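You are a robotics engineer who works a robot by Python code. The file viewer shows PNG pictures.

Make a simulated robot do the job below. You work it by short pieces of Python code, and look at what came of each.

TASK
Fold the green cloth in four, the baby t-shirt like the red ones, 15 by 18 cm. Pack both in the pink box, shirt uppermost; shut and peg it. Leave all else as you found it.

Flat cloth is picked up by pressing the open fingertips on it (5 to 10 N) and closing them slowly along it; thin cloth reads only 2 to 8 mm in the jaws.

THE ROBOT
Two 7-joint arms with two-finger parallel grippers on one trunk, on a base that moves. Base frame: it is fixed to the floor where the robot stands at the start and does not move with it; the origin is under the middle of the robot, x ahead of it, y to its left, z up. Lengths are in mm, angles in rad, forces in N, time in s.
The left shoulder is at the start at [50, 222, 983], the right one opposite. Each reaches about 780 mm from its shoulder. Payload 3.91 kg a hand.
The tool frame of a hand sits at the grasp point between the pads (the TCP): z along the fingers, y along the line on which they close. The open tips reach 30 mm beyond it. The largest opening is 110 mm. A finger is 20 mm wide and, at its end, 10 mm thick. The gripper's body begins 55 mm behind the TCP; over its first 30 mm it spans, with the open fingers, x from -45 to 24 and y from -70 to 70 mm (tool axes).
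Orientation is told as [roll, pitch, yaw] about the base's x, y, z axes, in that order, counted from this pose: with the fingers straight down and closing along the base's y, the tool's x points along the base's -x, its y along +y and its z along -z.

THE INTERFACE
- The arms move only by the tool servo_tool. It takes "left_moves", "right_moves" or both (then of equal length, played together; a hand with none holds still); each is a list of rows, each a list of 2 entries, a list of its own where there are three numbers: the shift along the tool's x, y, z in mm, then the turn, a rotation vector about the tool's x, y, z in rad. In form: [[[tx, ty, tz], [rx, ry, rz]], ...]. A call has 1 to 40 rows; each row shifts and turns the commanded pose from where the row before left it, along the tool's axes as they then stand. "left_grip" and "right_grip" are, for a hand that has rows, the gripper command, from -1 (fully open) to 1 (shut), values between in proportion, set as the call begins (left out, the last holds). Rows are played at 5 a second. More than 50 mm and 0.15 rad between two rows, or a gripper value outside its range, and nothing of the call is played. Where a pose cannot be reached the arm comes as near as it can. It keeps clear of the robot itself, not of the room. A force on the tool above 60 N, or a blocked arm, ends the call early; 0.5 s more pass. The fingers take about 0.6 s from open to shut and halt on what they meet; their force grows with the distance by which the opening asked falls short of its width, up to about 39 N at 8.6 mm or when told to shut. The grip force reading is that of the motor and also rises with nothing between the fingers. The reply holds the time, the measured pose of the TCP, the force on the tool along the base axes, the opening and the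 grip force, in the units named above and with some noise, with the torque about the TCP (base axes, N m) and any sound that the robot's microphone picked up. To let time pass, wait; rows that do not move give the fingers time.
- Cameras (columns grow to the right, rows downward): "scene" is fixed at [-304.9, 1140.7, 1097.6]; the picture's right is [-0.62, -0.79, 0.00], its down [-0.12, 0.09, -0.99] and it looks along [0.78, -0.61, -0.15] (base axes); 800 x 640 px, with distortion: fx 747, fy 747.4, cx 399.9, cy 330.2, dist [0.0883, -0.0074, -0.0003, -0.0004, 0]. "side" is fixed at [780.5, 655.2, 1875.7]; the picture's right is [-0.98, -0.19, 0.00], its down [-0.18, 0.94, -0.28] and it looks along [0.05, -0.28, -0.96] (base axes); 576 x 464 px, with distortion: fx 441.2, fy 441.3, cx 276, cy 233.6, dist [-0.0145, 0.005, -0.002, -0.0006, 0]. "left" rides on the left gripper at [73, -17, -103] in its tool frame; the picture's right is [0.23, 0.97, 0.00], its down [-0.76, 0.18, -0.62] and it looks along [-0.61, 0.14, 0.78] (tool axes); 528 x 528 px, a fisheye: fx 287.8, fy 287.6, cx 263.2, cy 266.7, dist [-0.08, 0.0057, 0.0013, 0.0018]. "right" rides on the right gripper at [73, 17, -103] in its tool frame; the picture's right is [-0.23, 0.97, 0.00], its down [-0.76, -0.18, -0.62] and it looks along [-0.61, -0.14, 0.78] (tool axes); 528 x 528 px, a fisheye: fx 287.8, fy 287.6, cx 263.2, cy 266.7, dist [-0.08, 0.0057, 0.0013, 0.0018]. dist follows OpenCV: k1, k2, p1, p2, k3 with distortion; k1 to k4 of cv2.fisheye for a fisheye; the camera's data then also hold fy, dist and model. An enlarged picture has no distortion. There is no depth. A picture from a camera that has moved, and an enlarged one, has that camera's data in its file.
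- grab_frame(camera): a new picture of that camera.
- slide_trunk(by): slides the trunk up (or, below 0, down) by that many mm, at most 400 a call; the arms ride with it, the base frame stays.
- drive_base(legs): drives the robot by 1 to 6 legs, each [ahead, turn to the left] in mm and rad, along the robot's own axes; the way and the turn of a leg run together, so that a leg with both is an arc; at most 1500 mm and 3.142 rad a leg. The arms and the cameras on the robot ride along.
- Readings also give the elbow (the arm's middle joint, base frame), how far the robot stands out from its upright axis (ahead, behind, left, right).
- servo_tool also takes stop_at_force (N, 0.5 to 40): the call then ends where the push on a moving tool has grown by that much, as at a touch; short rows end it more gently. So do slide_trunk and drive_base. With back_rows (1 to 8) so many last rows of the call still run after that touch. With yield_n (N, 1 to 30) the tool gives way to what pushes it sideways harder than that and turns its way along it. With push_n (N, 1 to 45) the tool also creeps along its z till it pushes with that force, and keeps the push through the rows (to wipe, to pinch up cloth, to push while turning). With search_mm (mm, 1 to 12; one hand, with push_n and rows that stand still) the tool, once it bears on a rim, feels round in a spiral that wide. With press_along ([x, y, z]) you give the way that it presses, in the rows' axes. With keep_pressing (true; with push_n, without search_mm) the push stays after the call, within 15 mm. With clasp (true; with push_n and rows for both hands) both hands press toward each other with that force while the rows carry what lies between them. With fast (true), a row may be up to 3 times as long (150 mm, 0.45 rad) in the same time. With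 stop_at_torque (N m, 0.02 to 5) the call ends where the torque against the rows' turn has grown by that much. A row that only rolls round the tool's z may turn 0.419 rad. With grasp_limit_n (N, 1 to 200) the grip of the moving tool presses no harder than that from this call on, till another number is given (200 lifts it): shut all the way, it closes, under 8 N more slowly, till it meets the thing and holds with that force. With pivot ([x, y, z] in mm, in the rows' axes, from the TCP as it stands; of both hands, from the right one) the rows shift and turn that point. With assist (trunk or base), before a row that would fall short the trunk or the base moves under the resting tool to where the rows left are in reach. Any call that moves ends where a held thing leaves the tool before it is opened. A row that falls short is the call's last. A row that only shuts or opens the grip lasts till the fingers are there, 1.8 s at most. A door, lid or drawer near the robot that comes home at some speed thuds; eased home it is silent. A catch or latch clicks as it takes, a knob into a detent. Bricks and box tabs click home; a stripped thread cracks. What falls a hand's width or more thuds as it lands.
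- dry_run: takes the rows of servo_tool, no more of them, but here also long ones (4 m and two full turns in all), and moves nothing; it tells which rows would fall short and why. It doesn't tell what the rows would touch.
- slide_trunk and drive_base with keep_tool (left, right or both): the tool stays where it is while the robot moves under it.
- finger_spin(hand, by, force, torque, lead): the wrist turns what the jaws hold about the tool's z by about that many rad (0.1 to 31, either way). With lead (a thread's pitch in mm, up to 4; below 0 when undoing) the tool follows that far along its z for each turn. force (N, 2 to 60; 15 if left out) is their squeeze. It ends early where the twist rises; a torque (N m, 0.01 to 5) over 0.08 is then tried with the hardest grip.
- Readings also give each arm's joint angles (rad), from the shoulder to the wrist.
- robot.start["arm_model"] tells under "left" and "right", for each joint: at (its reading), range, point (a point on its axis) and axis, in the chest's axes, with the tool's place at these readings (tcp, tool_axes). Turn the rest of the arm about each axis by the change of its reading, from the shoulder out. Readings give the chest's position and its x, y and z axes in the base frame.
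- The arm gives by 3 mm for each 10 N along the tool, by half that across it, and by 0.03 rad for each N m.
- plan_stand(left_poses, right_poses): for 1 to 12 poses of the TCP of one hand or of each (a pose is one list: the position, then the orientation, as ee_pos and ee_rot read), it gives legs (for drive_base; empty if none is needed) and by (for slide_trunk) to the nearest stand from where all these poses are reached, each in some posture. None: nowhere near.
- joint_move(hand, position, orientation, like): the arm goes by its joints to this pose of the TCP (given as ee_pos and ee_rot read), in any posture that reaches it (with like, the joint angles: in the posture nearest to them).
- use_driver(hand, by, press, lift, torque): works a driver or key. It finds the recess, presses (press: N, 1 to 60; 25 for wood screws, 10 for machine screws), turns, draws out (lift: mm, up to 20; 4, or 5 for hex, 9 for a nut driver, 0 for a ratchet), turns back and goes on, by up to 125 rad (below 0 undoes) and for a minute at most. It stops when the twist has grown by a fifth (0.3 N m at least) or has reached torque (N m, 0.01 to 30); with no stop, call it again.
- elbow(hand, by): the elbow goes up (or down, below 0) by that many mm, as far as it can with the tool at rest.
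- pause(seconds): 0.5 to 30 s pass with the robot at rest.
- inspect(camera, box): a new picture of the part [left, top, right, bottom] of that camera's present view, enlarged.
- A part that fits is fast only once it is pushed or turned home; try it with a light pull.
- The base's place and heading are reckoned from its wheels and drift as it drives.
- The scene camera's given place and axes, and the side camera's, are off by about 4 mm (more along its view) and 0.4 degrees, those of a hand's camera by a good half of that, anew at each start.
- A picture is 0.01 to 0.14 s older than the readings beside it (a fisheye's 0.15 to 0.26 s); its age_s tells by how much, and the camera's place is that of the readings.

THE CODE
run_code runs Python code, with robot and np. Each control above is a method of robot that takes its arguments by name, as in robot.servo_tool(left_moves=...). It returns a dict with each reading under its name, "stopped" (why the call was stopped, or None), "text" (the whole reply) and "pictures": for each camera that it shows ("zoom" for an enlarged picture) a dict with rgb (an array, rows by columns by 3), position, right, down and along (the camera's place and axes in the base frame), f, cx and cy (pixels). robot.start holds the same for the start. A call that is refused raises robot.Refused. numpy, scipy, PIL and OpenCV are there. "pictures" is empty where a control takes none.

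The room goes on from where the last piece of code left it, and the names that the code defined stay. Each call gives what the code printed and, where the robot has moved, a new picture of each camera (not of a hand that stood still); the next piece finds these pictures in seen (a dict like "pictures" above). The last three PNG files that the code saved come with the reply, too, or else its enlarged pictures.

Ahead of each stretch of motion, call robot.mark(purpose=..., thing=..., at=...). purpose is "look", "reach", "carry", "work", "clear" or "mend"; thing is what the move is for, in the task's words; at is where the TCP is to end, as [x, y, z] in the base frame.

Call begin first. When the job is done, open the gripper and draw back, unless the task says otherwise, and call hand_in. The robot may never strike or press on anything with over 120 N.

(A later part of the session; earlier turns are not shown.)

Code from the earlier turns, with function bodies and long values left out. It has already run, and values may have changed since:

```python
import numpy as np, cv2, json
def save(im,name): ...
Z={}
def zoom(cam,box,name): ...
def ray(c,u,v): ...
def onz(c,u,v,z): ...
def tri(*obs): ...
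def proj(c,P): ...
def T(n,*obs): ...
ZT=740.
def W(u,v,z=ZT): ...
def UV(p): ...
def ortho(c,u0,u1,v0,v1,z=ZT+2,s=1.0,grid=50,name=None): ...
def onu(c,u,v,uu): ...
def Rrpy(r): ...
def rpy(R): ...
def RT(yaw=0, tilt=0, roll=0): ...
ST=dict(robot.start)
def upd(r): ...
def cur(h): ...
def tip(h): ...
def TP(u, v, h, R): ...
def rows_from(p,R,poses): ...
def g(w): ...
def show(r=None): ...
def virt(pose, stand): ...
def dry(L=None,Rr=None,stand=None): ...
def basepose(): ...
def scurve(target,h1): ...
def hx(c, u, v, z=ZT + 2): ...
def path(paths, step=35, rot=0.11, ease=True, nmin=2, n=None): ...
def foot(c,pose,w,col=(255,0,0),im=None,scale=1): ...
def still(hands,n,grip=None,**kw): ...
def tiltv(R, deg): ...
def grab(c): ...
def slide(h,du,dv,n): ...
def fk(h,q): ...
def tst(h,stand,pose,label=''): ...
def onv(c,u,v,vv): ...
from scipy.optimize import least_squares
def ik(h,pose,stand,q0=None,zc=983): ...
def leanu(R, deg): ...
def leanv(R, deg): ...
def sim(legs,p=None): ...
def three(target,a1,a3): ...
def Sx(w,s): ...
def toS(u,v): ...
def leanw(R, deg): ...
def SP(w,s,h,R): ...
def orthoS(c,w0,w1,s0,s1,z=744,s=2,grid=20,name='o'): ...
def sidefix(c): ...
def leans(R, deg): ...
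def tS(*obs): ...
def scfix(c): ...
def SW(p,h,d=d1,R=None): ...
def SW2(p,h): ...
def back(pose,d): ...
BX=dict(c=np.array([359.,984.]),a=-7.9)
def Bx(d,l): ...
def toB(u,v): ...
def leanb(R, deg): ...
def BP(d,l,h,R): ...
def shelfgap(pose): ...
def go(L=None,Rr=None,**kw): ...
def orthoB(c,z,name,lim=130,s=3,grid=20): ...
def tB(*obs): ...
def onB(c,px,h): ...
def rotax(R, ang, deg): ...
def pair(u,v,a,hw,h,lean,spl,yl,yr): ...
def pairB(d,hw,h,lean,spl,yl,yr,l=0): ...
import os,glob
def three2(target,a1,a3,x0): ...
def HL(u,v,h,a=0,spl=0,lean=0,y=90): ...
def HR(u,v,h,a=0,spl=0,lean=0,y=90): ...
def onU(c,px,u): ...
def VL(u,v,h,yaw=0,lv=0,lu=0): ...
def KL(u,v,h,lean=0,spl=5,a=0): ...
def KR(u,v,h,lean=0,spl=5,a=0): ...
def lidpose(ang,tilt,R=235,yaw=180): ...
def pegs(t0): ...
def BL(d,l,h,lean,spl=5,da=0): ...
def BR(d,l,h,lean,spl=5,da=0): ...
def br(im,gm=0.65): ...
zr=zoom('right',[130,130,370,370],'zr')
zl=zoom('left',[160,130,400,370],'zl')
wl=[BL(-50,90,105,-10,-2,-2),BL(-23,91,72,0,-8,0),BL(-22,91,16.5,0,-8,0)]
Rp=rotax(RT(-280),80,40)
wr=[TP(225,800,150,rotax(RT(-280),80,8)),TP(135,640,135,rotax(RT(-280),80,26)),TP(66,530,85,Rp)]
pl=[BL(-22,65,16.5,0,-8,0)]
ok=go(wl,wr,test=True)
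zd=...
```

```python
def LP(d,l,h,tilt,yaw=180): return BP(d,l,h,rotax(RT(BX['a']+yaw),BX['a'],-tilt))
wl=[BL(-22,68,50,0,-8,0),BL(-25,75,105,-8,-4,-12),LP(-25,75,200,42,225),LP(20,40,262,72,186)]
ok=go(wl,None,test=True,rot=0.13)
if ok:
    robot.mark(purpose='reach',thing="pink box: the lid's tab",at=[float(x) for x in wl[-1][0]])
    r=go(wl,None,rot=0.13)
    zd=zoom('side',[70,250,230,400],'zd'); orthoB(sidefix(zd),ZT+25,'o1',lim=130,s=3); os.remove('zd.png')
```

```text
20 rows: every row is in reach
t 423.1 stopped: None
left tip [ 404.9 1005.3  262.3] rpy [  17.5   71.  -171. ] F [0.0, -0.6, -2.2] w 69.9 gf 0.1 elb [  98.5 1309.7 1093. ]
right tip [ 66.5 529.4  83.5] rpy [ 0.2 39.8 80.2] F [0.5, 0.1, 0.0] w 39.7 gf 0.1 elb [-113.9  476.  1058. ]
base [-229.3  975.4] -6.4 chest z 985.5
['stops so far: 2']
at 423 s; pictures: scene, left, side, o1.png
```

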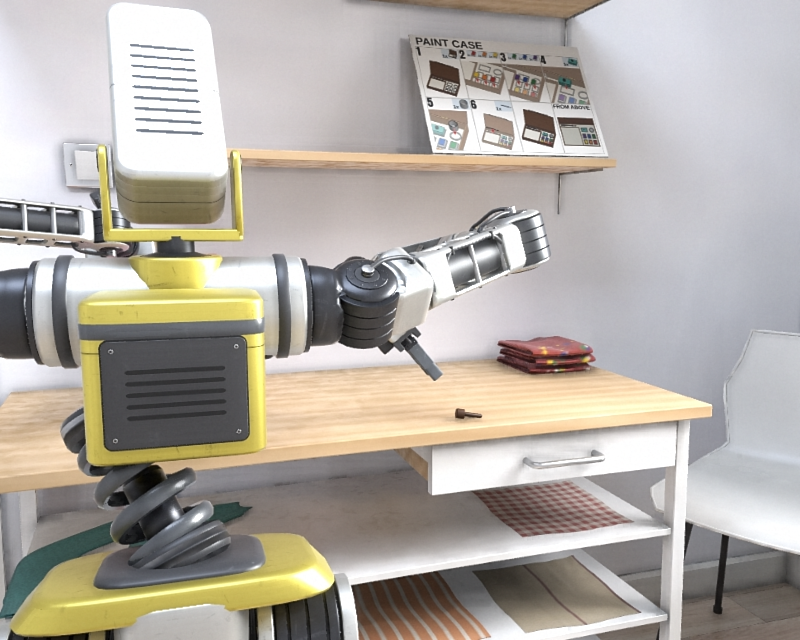

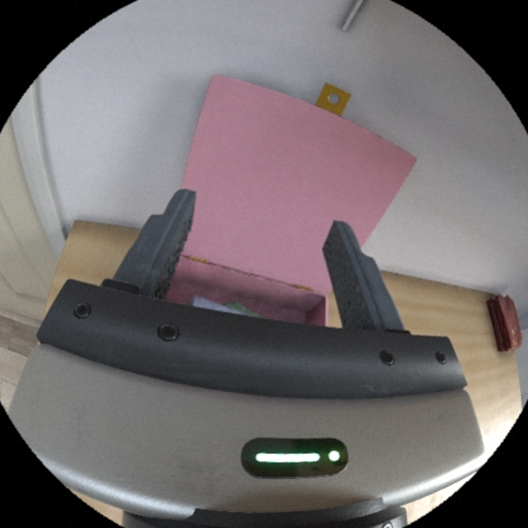

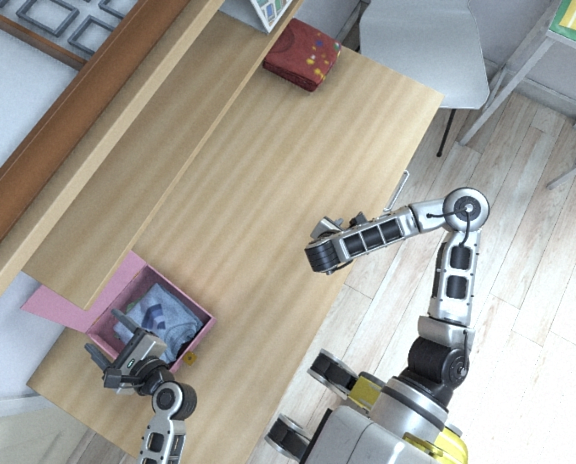

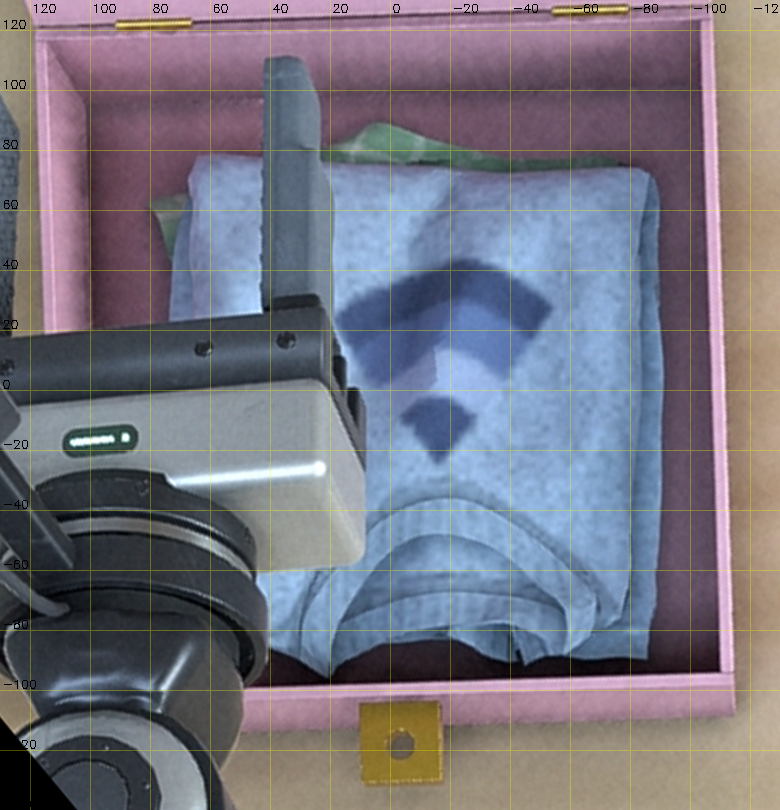

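```python
cl=seen['left']; Z['lid0']=cl
z1=zoom('left',[304,69,364,129],'zl'); Z['tab0']=z1
z2=zoom('left',[170,50,430,310],'zr'); Z['lid0z']=z2
def rayB(c,px):
    o,d=ray(c,*px); a=UV(o); b=UV(o+d*1000); A=np.r_[toB(a[0],a[1]),a[2]-ZT]; Bq=np.r_[toB(b[0],b[1]),b[2]-ZT]; return A,(Bq-A)/1000
def onR(c,px,Rr,hd=107,hh=68):
    A,D_=rayB(c,px); a=D_[0]**2+D_[2]**2; b=2*((A[0]-hd)*D_[0]+(A[2]-hh)*D_[2]); c_=(A[0]-hd)**2+(A[2]-hh)**2-Rr**2
    out=[]
    for s in(-1,1):
        t=(-b+s*np.sqrt(max(b*b-4*a*c_,0)))/2/a; p=A+t*D_; out.append((p.round(1),round(float(np.degrees(np.arctan2(p[2]-hh,hd-p[0]))),1)))
    return out
def onL(c,px,l):
    A,D_=rayB(c,px); p=A+(l-A[1])/D_[1]*D_; return p.round(1),round(float(np.hypot(p[0]-107,p[2]-68)),1),round(float(np.degrees(np.arctan2(p[2]-68,107-p[0]))),1)
print(onR(cl,(334,99),229)); print(onR(cl,(213,74),215),onR(cl,(417,159),215)); print(onL(cl,(417,159),-107),onL(cl,(213,74),107))
```

```text
[(array([174.7,  -1.9, 293.7]), 106.7), (array([174.7,  -1.9, 293.7]), 106.7)]
[(array([181.3, 113.2, 277. ]), 109.6), (array([181.3, 113.2, 277. ]), 109.6)] [(array([ 182. , -121. ,  274.7]), 109.9), (array([ 182. , -121. ,  274.7]), 109.9)]
(array([ 161.9, -107. ,  282. ]), 221.0, 104.4) (array([147.9, 107. , 288.9]), 224.6, 100.5)
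at 423 s; pictures: zl.png, zr.png
```

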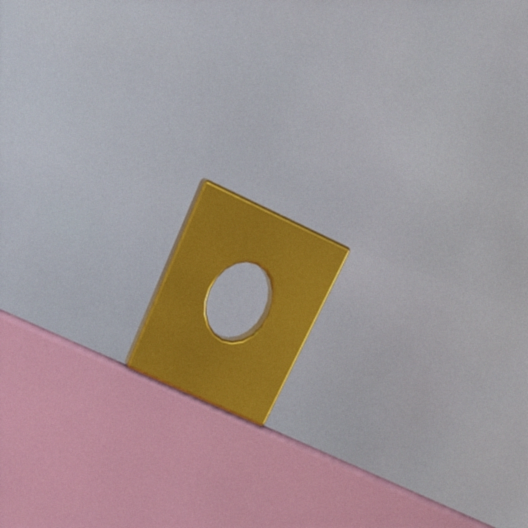

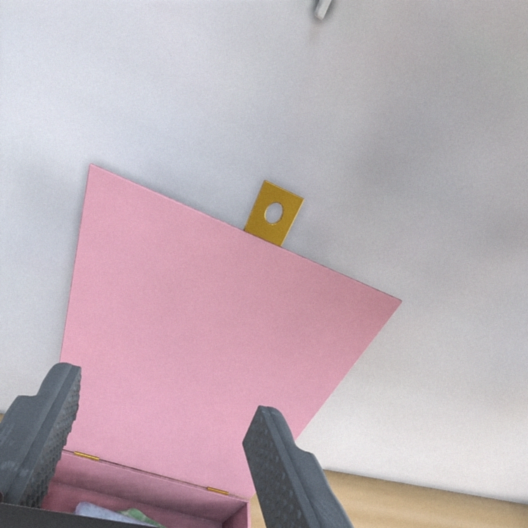

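```python
z2=Z['lid0z']; z1=Z['tab0']
sdz=zoom('side',[10,260,130,350],'zd'); 
A1,D1=rayB(z2,(90,163)); A2,D2=rayB(z2,(402,300))
for wd in (213,215,217):
    s=least_squares(lambda t:(A1+t[0]*D1)-(A2+t[1]*D2)-np.array([0,wd,0]),[300,300]); print(wd,(A1+s.x[0]*D1).round(1),(A2+s.x[1]*D2).round(1),s.fun.round(1))
print('hinges',onB(z2,(86,456),68),onB(z2,(218,491),68))
```

```text
213 [158.6 108.6 285.2] [ 158.3 -104.4  284.3] [ 0.3 -0.   0.9]
215 [160.9 109.  284.4] [ 160.5 -106.   283.5] [ 0.3 -0.   0.9]
217 [163.2 109.4 283.6] [ 162.8 -107.6  282.7] [ 0.3 -0.   0.9]
hinges [111.8  72.7] [111.9 -70. ]
at 423 s; pictures: zd.png
```

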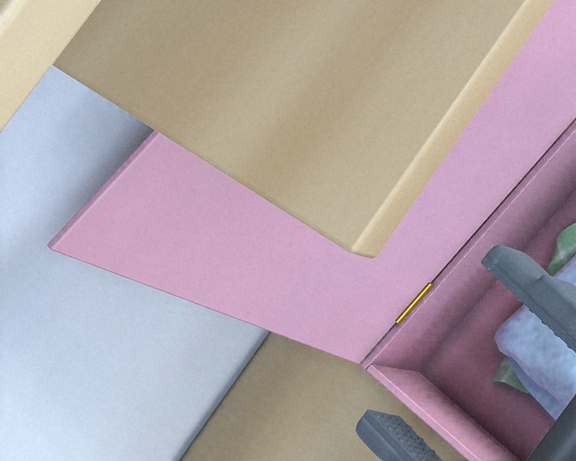

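```python
print('corner',tB((sidefix(sdz),52,247),(z2,90,163)))
def onPl(c,px,p0,ang):
    A,D_=rayB(c,px); a=np.radians(ang); n=np.array([np.sin(a),0,np.cos(a)]); t=(np.array(p0)-A)@n/(D_@n); return (A+t*D_).round(1)
for px in[(238,302),(205,181),(349,249),(131,366),(262,425)]: print(px,onPl(z1,px,(160.7,0,284),103.3))
pre=LP(128,1.5,304,80,180)
ok=go([LP(75,14,292,78,181),pre],None,test=True)
print(shelfgap(pre),UV(pre[0]+pre[1]@np.array([73,-17,-103])))
if ok:
    robot.mark(purpose='reach',thing="pink box: the lid's tab",at=[float(x) for x in pre[0]])
    r=go([LP(75,14,292,78,181),pre],None,lg=g(48))
    zd=zoom('side',[70,250,230,400],'zd'); orthoB(sidefix(zd),ZT+25,'o1',lim=130,s=3); os.remove('zd.png')
    Z['tab1']=zoom('left',[215,110,335,230],'zl')
```

```text
corner (array([153.2, 107.5, 287.1]), [0.1, 0.1])
(238, 302) [163.8   0.9 297.3]
(205, 181) [166.5  13.5 308.7]
(349, 249) [166.5 -11.9 308.7]
(131, 366) [160.7  13.  284.2]
(262, 425) [160.7 -11.8 283.9]
5 rows: every row is in reach
69.3867691199089 [ 390.1  985.6 1139. ]
t 424.5 stopped: None
left tip [503.7 948.1 303.5] rpy [  1.8  80.1 171.7] F [0.2, 0.1, -2.2] w 47.8 gf 0.1 elb [ 124.2 1222.3 1086. ]
right tip [ 66.5 529.5  83.6] rpy [ 0.2 39.8 80.2] F [0.9, 0.0, 0.0] w 39.7 gf 0.1 elb [-114.9  475.6 1057. ]
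base [-229.3  975.4] -6.4 chest z 984.5
['stops so far: 2']
at 424 s; pictures: scene, left, side, o1.png, zl.png
```

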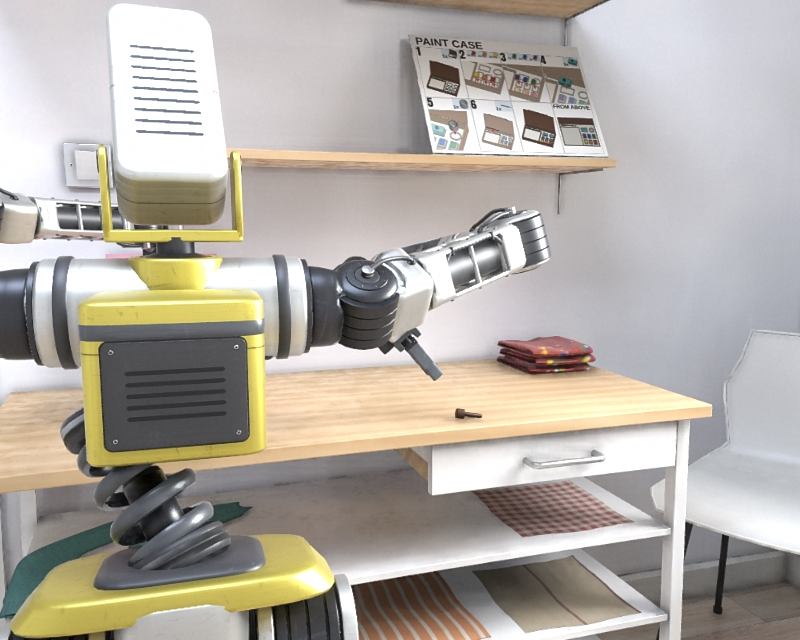

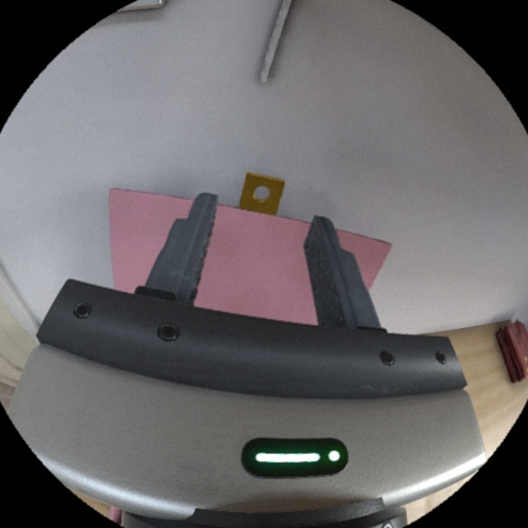

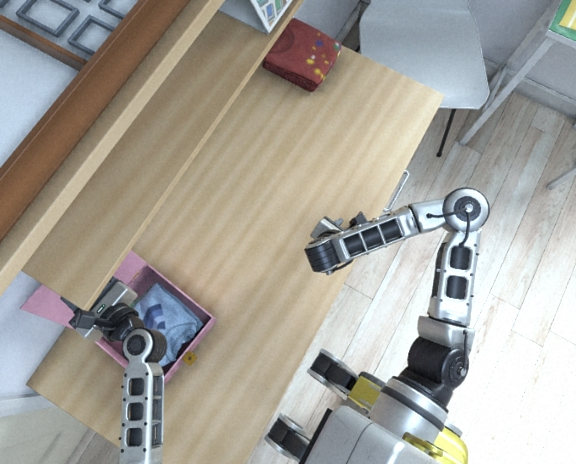

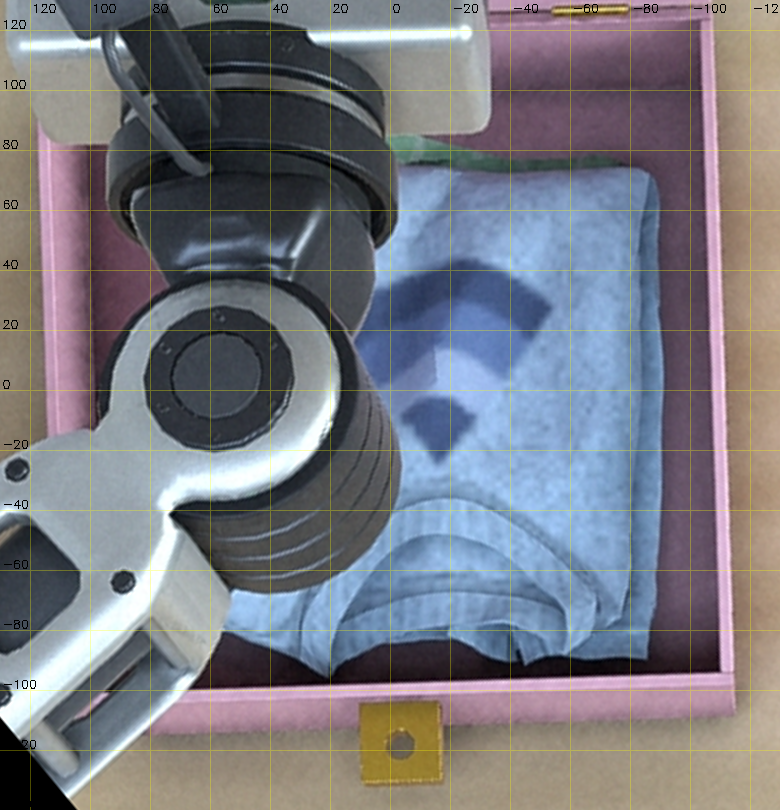

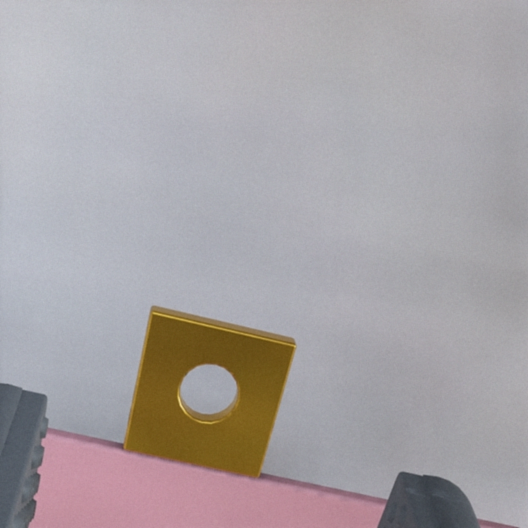

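```python
t0=Z['tab0']; t1=Z['tab1']
for nm,p0,p1 in[('hole',(238,302),(208,393)),('TL',(205,181),(152,312)),('TR',(349,249),(296,346)),('BL',(131,366),(126,450)),('BR',(262,425),(258,478))]:
    print(nm,tB((t0,*p0),(t1,*p1)))
# hand-camera check: where do the left fingertips project?
cl=seen['left']; p,R=cur('left'); w=ST['left_grip_width']
pts=[p+30*R[:,2]+R[:,0]*a+R[:,1]*s*w/2 for s in(-1,1) for a in(10,-10)]
zf=zoom('left',[170,160,370,300],'zl'); im=np.ascontiguousarray(zf['rgb']).copy()
for q in proj(zf,pts): cv2.circle(im,tuple(int(round(x)) for x in q),3,(255,0,0),-1)
save(im,'zl.png')
```

```text
hole (array([162.9,   1.1, 297.5]), [0.1, 0.1])
TL (array([165.6,  13.5, 308.8]), [0.2, 0.2])
TR (array([164.8, -11.5, 309.1]), [0.1, 0.1])
BL (array([159.3,  13.2, 284.6]), [0.1, 0.1])
BR (array([159.7, -11.6, 284.2]), [0.1, 0.1])
at 424 s; pictures: zl.png
```

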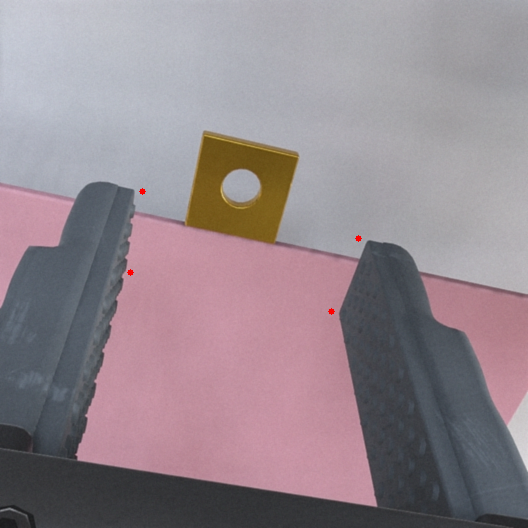

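```python
show()
c0=Z['lid0']; c1=grab('left')
print('table back edge u',[UV(onz(c0,*px,ZT))[:2].round() for px in[(100,224),(160,234),(400,278),(480,293)]])
p,e=tri((c0,345,28),(c1,264,80)); print('bracket foot',UV(p),e)
HG=np.array([110.5,70.])
def lidp(ang,tilt,R=239,over=7,l=1.0):
    a=np.radians(ang); Rm=rotax(RT(BX['a']+180),BX['a'],-tilt)
    p=W(*Bx(HG[0]-R*np.cos(a)+1.5*np.sin(a),l),ZT+HG[1]+R*np.sin(a)+1.5*np.cos(a))
    return p+(over-30)*Rm[:,2],Rm
tl=lambda a: float(np.interp(a,[0,12,30,50,70,85,104],[50,55,63,72,78,80,80]))
g0=lidp(103.0,80); t=g0[0]+30*g0[1][:,2]; print('tips',UV(t),'left finger outer',UV(t+g0[1][:,1]*29),UV(t-g0[1][:,1]*29))
angs=[103,95,85,75,65,55,45,35,25,15,8,3,0.3]
arc=[lidp(a,tl(a)) for a in angs]
print([round(shelfgap(p)) for p in arc]); print([np.round(UV(p[0]+p[1]@np.array([73,-17,-103]))).tolist() for p in arc[:6]])
go(arc,None,test=True,step=22)
```

```text
left tip [503.7 948.1 303.5] rpy [  1.8  80.1 171.7] F [0.2, 0.1, -2.2] w 47.8 gf 0.1 elb [ 124.2 1222.3 1086. ]
right tip [ 66.5 529.5  83.6] rpy [ 0.2 39.8 80.2] F [0.9, 0.0, 0.0] w 39.7 gf 0.1 elb [-114.9  475.6 1057. ]
base [-229.3  975.4] -6.4 chest z 984.5
table back edge u [array([ 590., 1192.]), array([ 583., 1083.]), array([559., 601.]), array([546., 193.])]
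bracket foot [ 562.1  955.3 1108.6] [0.9, 0.9]
tips [ 547.7  940.9 1041.3] left finger outer [ 542.8  912.3 1041.3] [ 552.6  969.5 1041.3]
[60, 65, 72, 91, 121, 154, 186, 217, 245, 272, 289, 301, 307]
[[434.0, 978.0, 1136.0], [402.0, 983.0, 1142.0], [360.0, 990.0, 1142.0], [322.0, 997.0, 1138.0], [287.0, 1003.0, 1128.0], [257.0, 1008.0, 1112.0]]
27 rows: every row is in reach
at 424 s; pictures: scene, side
```

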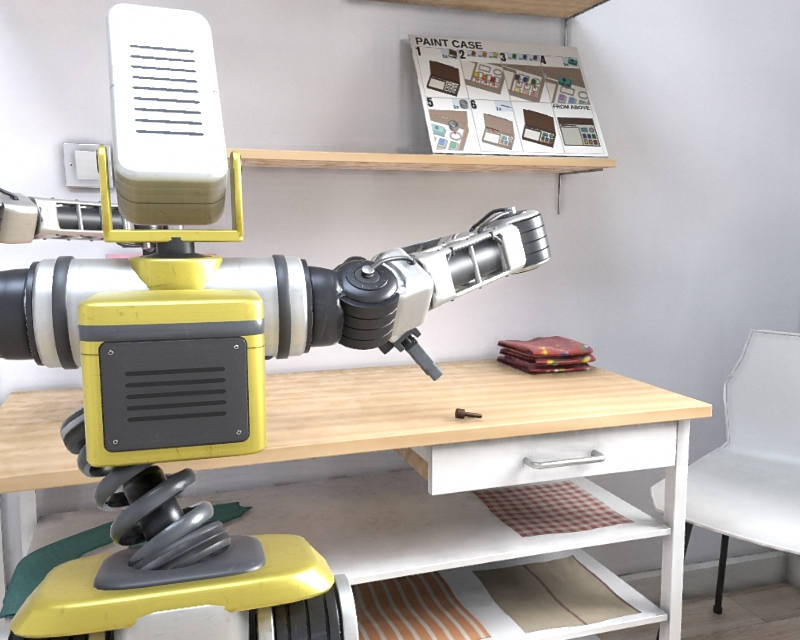

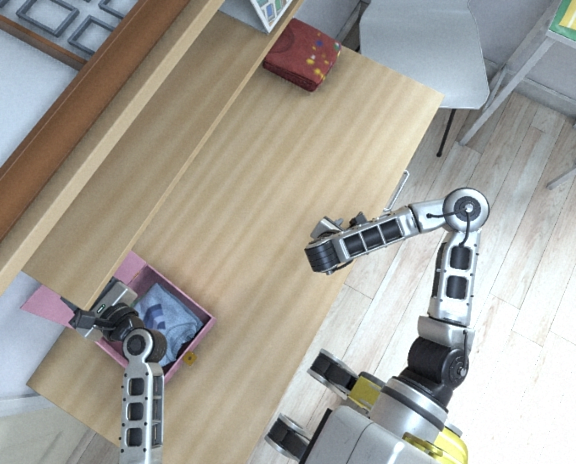

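```python
robot.mark(purpose='reach',thing="pink box: the lid's tab",at=[float(x) for x in g0[0]])
r=go([g0],None,lg=g(38),step=12)
zd=zoom('side',[70,250,230,400],'zd'); orthoB(sidefix(zd),ZT+25,'o1',lim=130,s=3); os.remove('zd.png')
zoom('left',[190,150,350,290],'zl')
```

```text
t 426.0 stopped: None
left tip [547.3 941.3 300.9] rpy [ -1.4  80.1 169.1] F [1.0, -0.2, -1.1] w 37.7 gf 0.2 elb [ 131.4 1182.5 1070. ]
right tip [ 66.6 529.4  83.6] rpy [ 0.2 39.8 80.2] F [1.3, 0.3, 0.5] w 39.7 gf 0.1 elb [-114.9  475.6 1057. ]
base [-229.3  975.4] -6.4 chest z 984.5
['stops so far: 2']
at 426 s; pictures: scene, left, side, o1.png, zl.png
```

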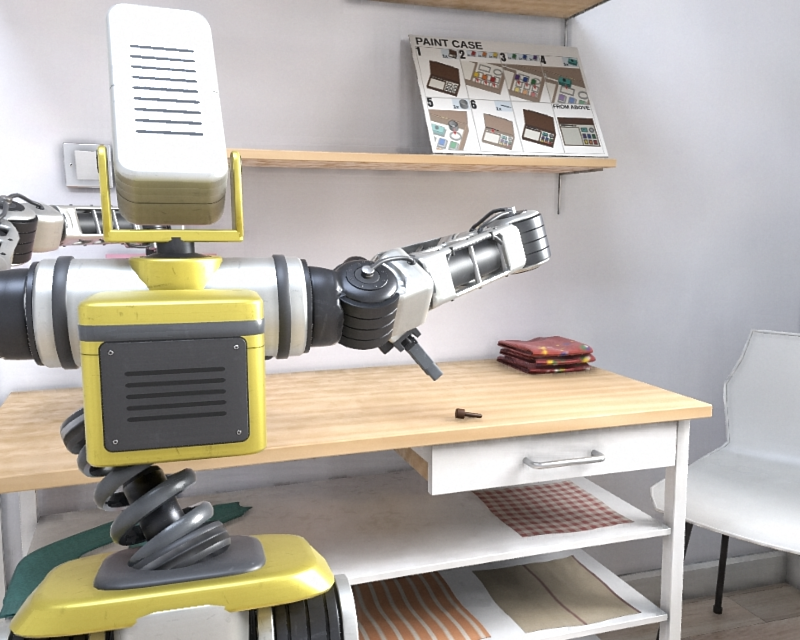

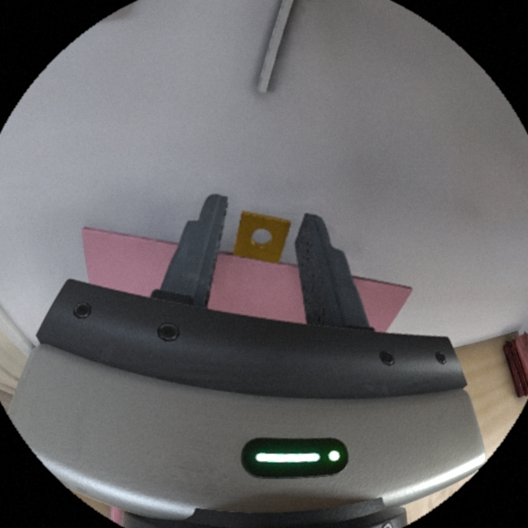

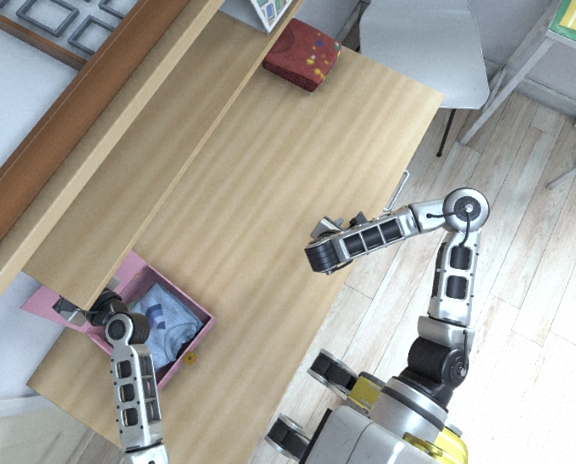

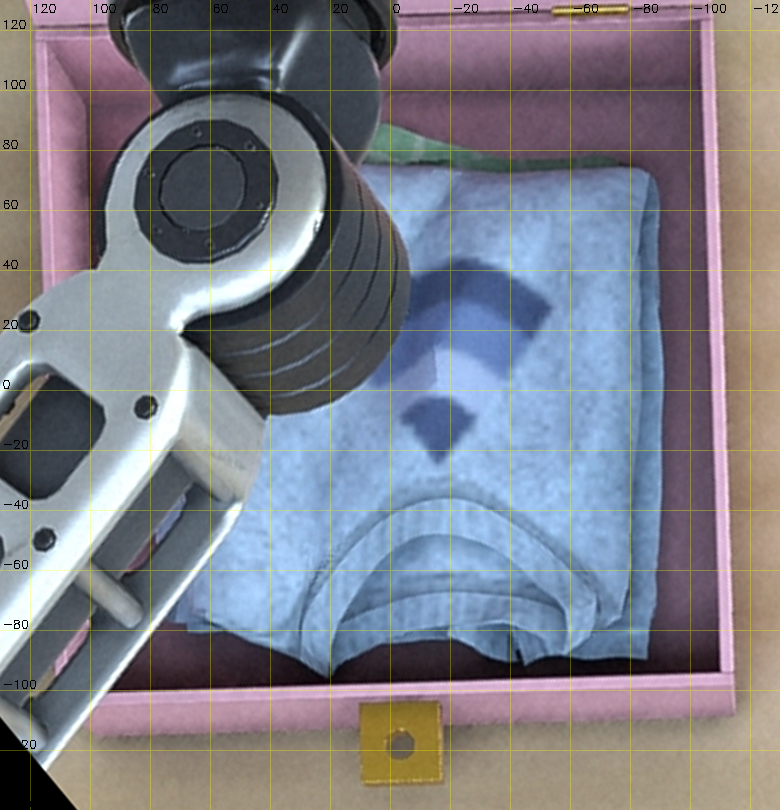

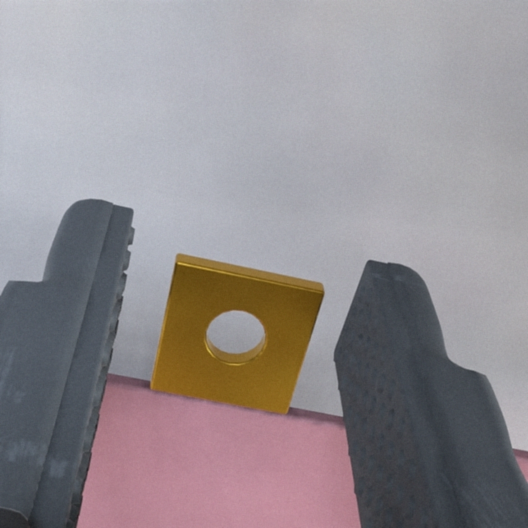

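```python
robot.mark(purpose='work',thing='pink box: shut the lid',at=[float(x) for x in arc[-1][0]])
r=still(['left'],2,grip=1,grasp_limit_n=3)
zoom('left',[190,150,350,290],'zl')
```

```text
t 427.6 stopped: None
left tip [547.2 941.2 301.4] rpy [ -1.3  80.1 169.2] F [1.5, -0.4, -0.9] w 25.8 gf 4.2 elb [ 131.4 1182.5 1070. ]
right tip [ 66.5 529.4  83.6] rpy [ 0.2 39.8 80.2] F [1.3, 0.3, 0.5] w 39.7 gf 0.0 elb [-114.9  475.6 1057. ]
base [-229.3  975.4] -6.4 chest z 984.5
['stops so far: 2']
at 428 s; pictures: scene, left, side, zl.png
```

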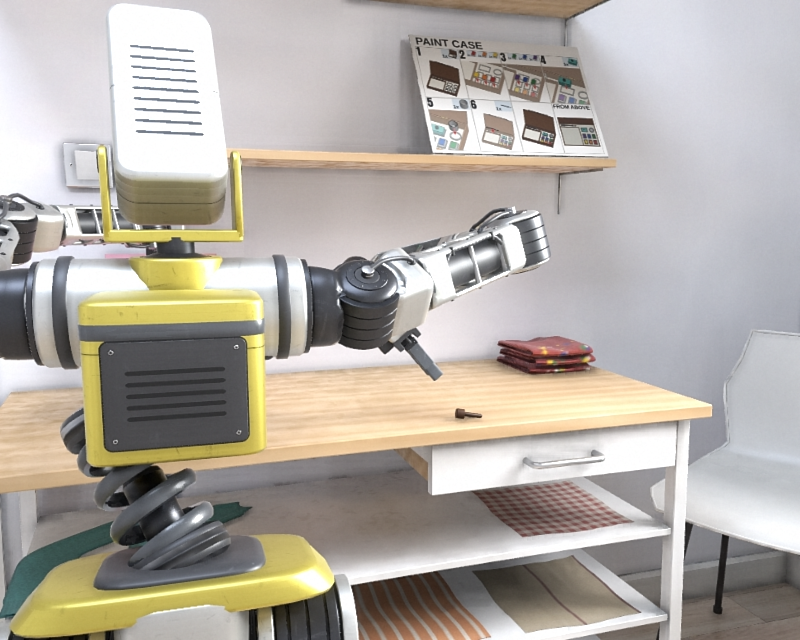

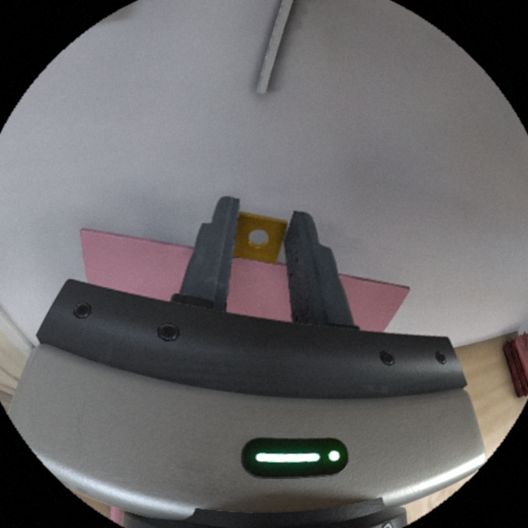

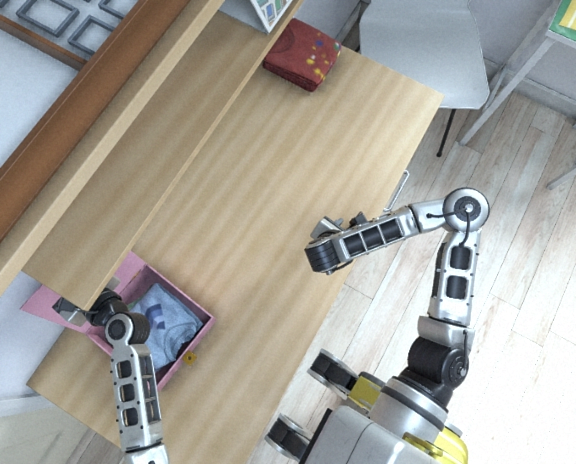

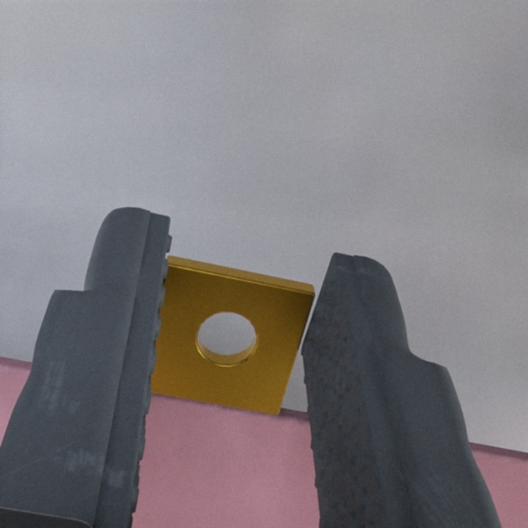

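```python
a1=[lidp(a,tl(a),l=0.5) for a in (96,88,80,72,64)]
r=go(a1,None,step=20)
zoom('left',[190,150,350,290],'zl')
```

```text
t 430.0 stopped: stopped in row 9 (left hand): the held thing left the tool; the commanded pose is now the measured one
left tip [421.6 962.7 296.5] rpy [  0.7  78.  170.8] F [2.8, -1.3, -3.5] w 13.0 gf 0.0 elb [ 107.3 1268.4 1105. ]
right tip [ 66.6 529.4  83.6] rpy [ 0.2 39.8 80.2] F [1.6, 0.3, 0.9] w 39.7 gf 0.1 elb [-114.9  475.6 1057. ]
base [-229.3  975.4] -6.4 chest z 984.8
['stops so far: 2', 'stopped in row 9 (left hand): the held thing left the tool; the commanded pose is now the measured one']
at 430 s; pictures: scene, left, side, zl.png
```

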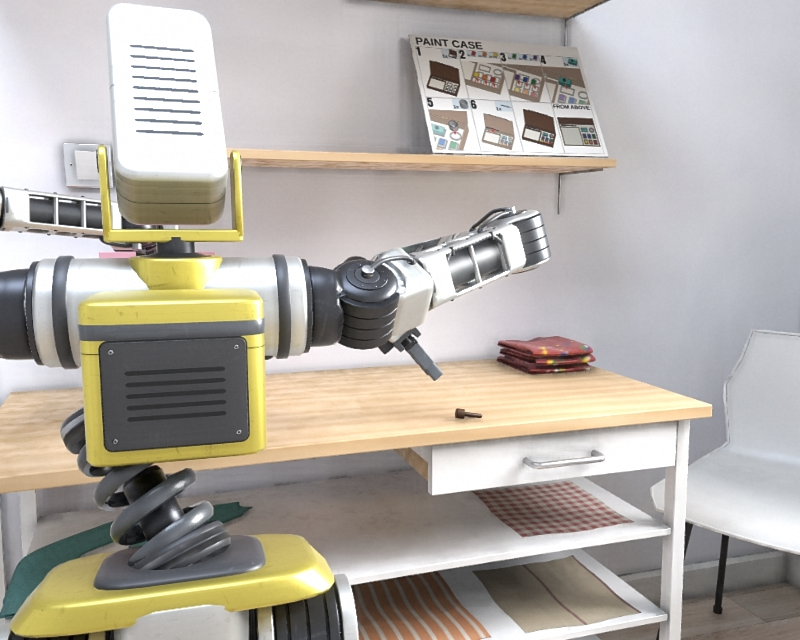

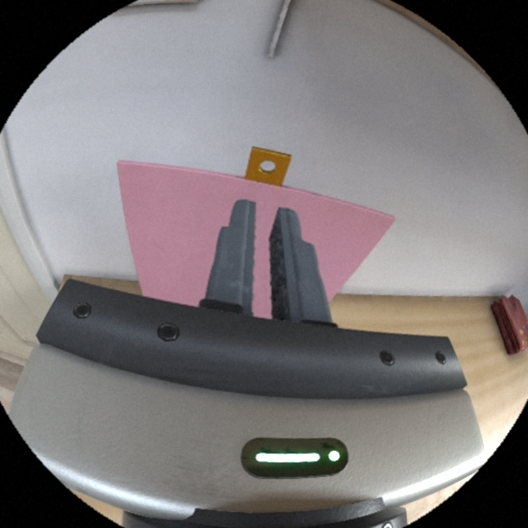

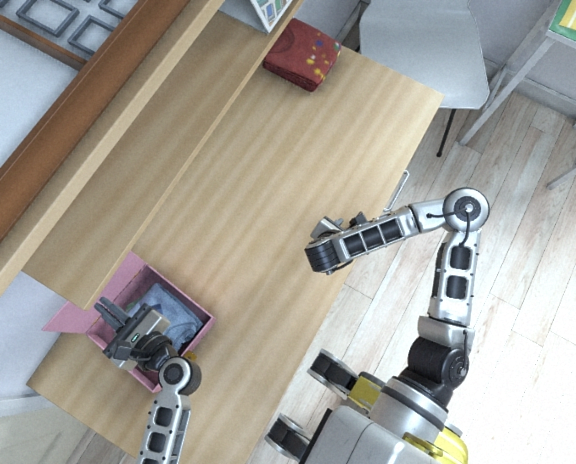

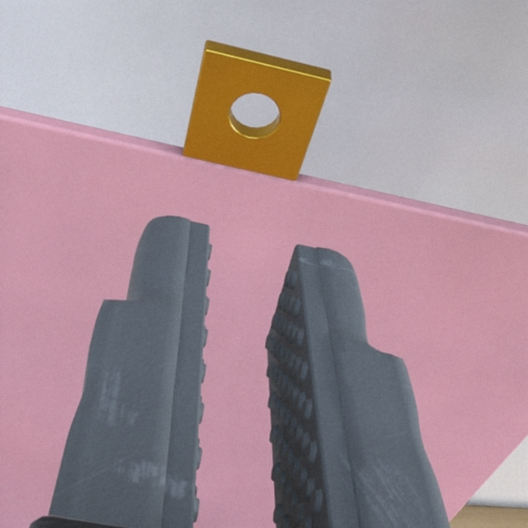

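```python
import inspect as _i
print(HG,BX)
from PIL import Image
for c in ['left','side','right']:
    r=robot.grab_frame(camera=c)
    p=r['pictures'][c]
    Image.fromarray(p['rgb']).save(f'now_{c}.png')
    globals()['pic_'+c]=p
print(r['text'])
```

```text
[110.5  70. ] {'c': array([377.4, 969. ]), 'a': -9.7}
taken
at 430 s; pictures: now_left.png, now_side.png, now_right.png
```

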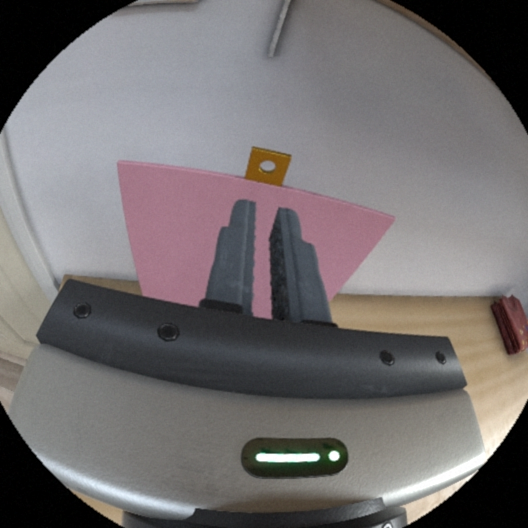

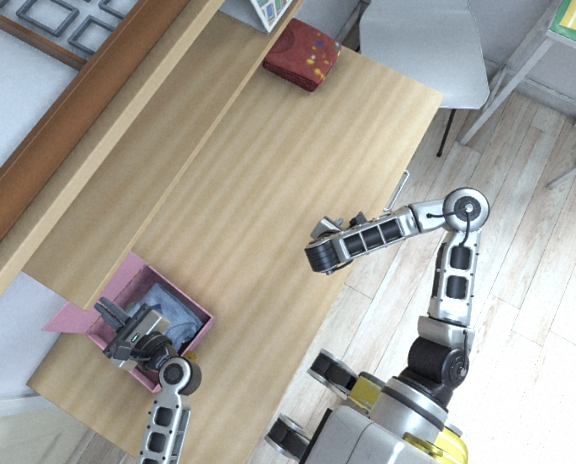

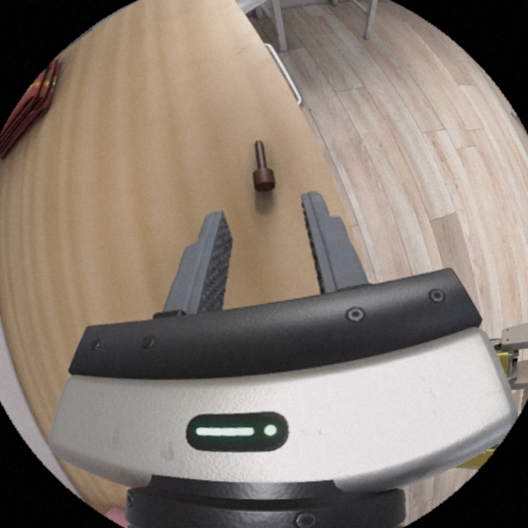

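```python
show()
z=zoom('left',[190,120,350,260],'zl2')
zs=zoom('side',[20,230,240,410],'zs2')
print(z['rgb'].shape,zs['rgb'].shape)
print([k for k in Z])
```

```text
left tip [421.6 962.7 296.5] rpy [  0.7  78.  170.8] F [2.8, -1.3, -3.5] w 13.0 gf 0.0 elb [ 107.3 1268.4 1105. ]
right tip [ 66.6 529.4  83.6] rpy [ 0.2 39.8 80.2] F [1.6, 0.3, 0.9] w 39.7 gf 0.1 elb [-114.9  475.6 1057. ]
base [-229.3  975.4] -6.4 chest z 984.8
(528, 528, 3) (461, 576, 3)
['s_box', 's_red', 's_shirt', 'd_red', 'd_cloth', 'd_collar', 'a', 'b', 'c', 'r_base', 'kl', 'kr', 'low', 'zl', 'zr', 'zr0', 'h1', 'h2', 'h3', 'h4', 'h5', 'zl2', 'right', 'side', 'scene', 'zs', 'zd', 'hang_r', 'b_r', 'b_s', 'lid0', 'tab0', 'lid0z', 'tab1', 'zs2']
at 430 s; pictures: zl2.png, zs2.png
```

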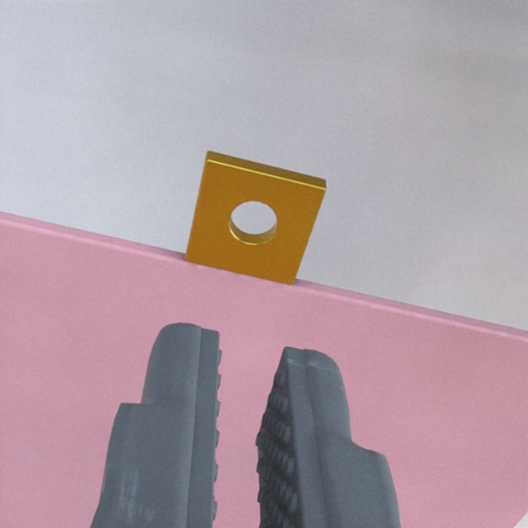

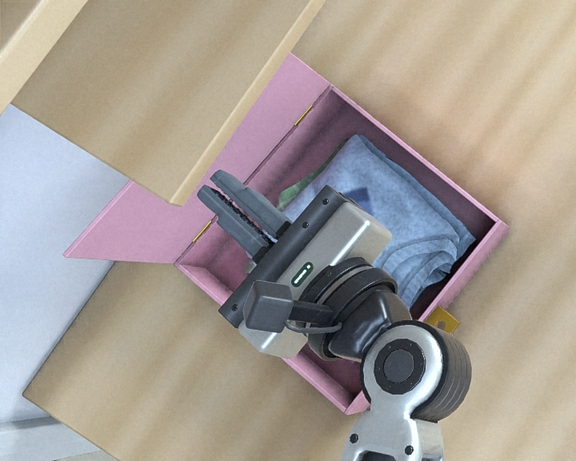

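```python
z=Z['zl2']
def onR(c,px,R):
    A,D_=rayB(c,px)
    ts=np.linspace(20,400,3801); P=A[None]+ts[:,None]*D_[None]
    r=np.hypot(P[:,0]-HG[0],P[:,2]-HG[1]); 
    out=[]
    for i in np.where(np.diff(np.sign(r-R))!=0)[0]:
        p=P[i]; out.append((p.round(1),round(float(np.degrees(np.arctan2(p[2]-HG[1],HG[0]-p[0]))),1),round(ts[i],1)))
    return out
print(rayB(z,(253,222)))
for nm,px,R in [('hole',(253,221),232),('tl',(207,160),245),('tr',(326,189),245),('bl',(186,261),220),('br',(295,284),220)]:
    print(nm,onR(z,px,R))
# by width
for a,b in [((207,160),(326,189)),((186,261),(295,284))]:
    A,D1=rayB(z,a);A,D2=rayB(z,b)
    # same d,h, l differs by 25.5
    best=None
    for t in np.arange(100,350,0.5):
        p1=A+t*D1
        t2=((p1[[0,2]]-A[[0,2]])@D2[[0,2]])/(D2[[0,2]]@D2[[0,2]]); p2=A+t2*D2
        e=abs(abs(p1[1]-p2[1])-25.5)
        if best is None or e<best[0]: best=(e,p1,p2)
    p=(best[1]+best[2])/2
    print(best[1].round(1),best[2].round(1),np.hypot(p[0]-HG[0],p[2]-HG[1]),np.degrees(np.arctan2(p[2]-HG[1],HG[0]-p[0])))
# lid corners in the full picture
pl=pic_left
for px in [(118,161),(395,216)]:
    print(px,onR(pl,px,220))
zs=sidefix(Z['zs2'])
for nm,px,h in [('frontR',(509,225),68),('frontL',(347,414),68),('backR',(333,86),68),('backL',(176,265),68),('hole',(442,324),57)]:
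    print(nm,onB(zs,px,h))
print(onR(zs,(64,255),220))
```

```text
(array([-70.4,  18.2, 396.1]), array([ 0.9, -0.1, -0.5]))
hole [(array([ 94.1,   1.2, 301.4]), 86.0, np.float64(190.6))]
tl [(array([ 90.7,  13.8, 314.2]), 85.4, np.float64(180.8))]
tr [(array([ 90.7, -11.5, 314.2]), 85.4, np.float64(183.2))]
bl [(array([ 91.9,  13.9, 289.3]), 85.2, np.float64(194.4))]
br [(array([ 92.5, -11.9, 289.3]), 85.3, np.float64(197.1))]
[ 91.8  13.8 313.7] [ 91.8 -11.7 313.7] 244.41079021511712 85.60810894468607
[ 90.3  14.  290.3] [ 90.5 -11.5 290.6] 221.35436627351808 84.7963211862604
(118, 161) [(array([ 93.2, 108.9, 289.3]), 85.5, np.float64(215.4))]
(395, 216) [(array([  95.2, -105.4,  289.5]), 86.0, np.float64(232.5))]
frontR [-112.  -116.3]
frontL [-111.9  101.4]
backR [ 109.2 -106.4]
backL [102.2 109. ]
hole [-122.9   -9. ]
[]
at 430 s; pictures: none, as the robot has not moved
```

```python
def resamp(src,dst):
    H,Wd=dst['rgb'].shape[:2]
    xs,ys=np.meshgrid(np.arange(Wd),np.arange(H))
    D=(np.array(dst['along'])[None]+((xs.ravel()-dst['cx'])/dst['f'])[:,None]*np.array(dst['right'])[None]+((ys.ravel()-dst['cy'])/dst['f'])[:,None]*np.array(dst['down'])[None])
    q=proj(src,np.array(src['position'])+1000*D).astype(np.float32)
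    return cv2.remap(src['rgb'],q[:,0].reshape(H,Wd),q[:,1].reshape(H,Wd),cv2.INTER_LINEAR)
for k in ['zs','b_s','side','lid0','lid0z','tab0','tab1']:
    print(k,np.round(Z[k]['position']),Z[k]['rgb'].shape,Z[k]['f'])
a=resamp(Z['zs'],Z['zs2']); b=resamp(Z['b_s'],Z['zs2'])
save(np.hstack([a,Z['zs2']['rgb']]),'cmp.png'); save(np.hstack([b,Z['zs2']['rgb']]),'cmp2.png')
```

```text
zs [-305. 1141. 1098.] (640, 800, 3) 2993.4
b_s [ 780.  655. 1876.] (461, 576, 3) 1844.3
side [ 780.  655. 1876.] (464, 576, 3) 441.2
lid0 [1066.  706. 1111.] (528, 528, 3) 287.8
lid0z [1066.  706. 1111.] (528, 528, 3) 354.6
tab0 [1066.  706. 1111.] (528, 528, 3) 1309.9
tab1 [1126.  621. 1139.] (528, 528, 3) 1021.0
at 430 s; pictures: cmp.png, cmp2.png
```

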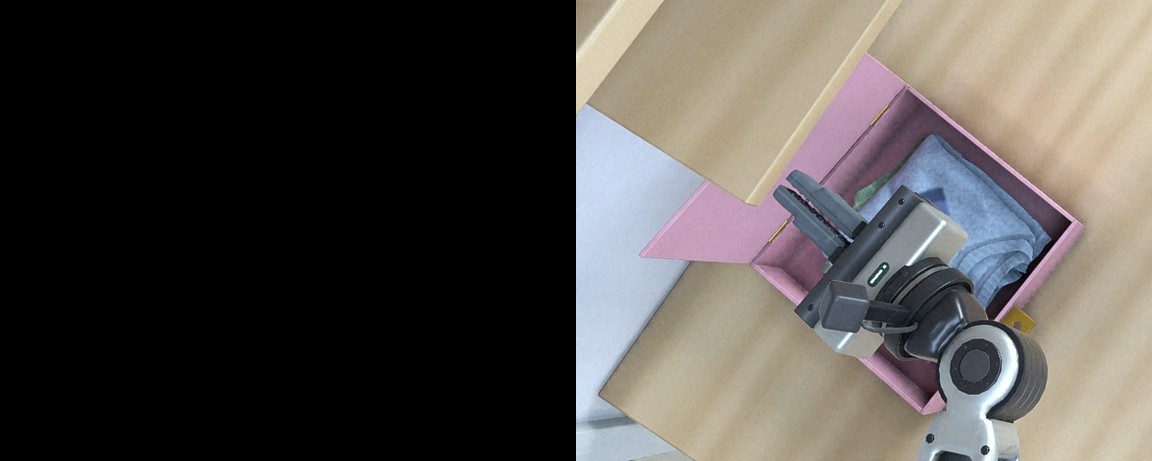

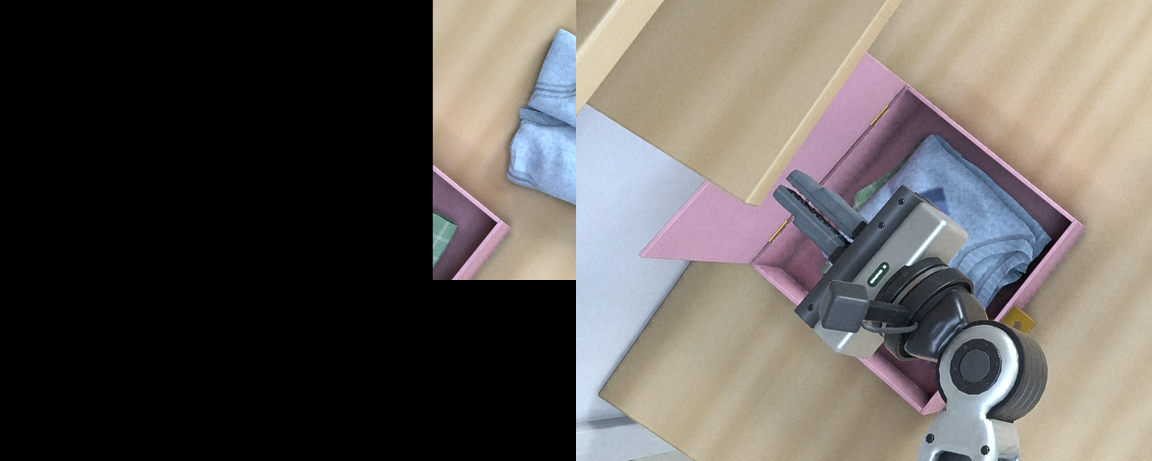

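```python
tgt=lidp(85.4,80,R=238,over=10,l=1.0)
mid=back(tgt,28)
print(UV(tgt[0]+30*tgt[1][:,2])-[0,0,ZT], shelfgap(tgt), shelfgap(mid))
robot.mark(purpose='mend',thing='lid of the pink box',at=[float(x) for x in tgt[0]])
r=go(L=[mid,tgt],lg=g(40),n=7)
z=zoom('left',[190,130,350,290],'zl3')
```

```text
[478.9 952.7 305.6] 71.6418797287762 76.83116120173779
t 432.2 stopped: None
left tip [478.6 952.2 305.7] rpy [  0.9  79.9 171. ] F [0.6, -0.5, -2.2] w 39.7 gf 0.2 elb [ 120.5 1239.1 1091. ]
right tip [ 66.5 529.4  83.6] rpy [ 0.2 39.8 80.2] F [1.5, 0.4, 0.9] w 39.7 gf 0.0 elb [-114.9  475.6 1057. ]
base [-229.3  975.4] -6.4 chest z 984.8
['stops so far: 2']
at 432 s; pictures: scene, left, side, zl3.png
```

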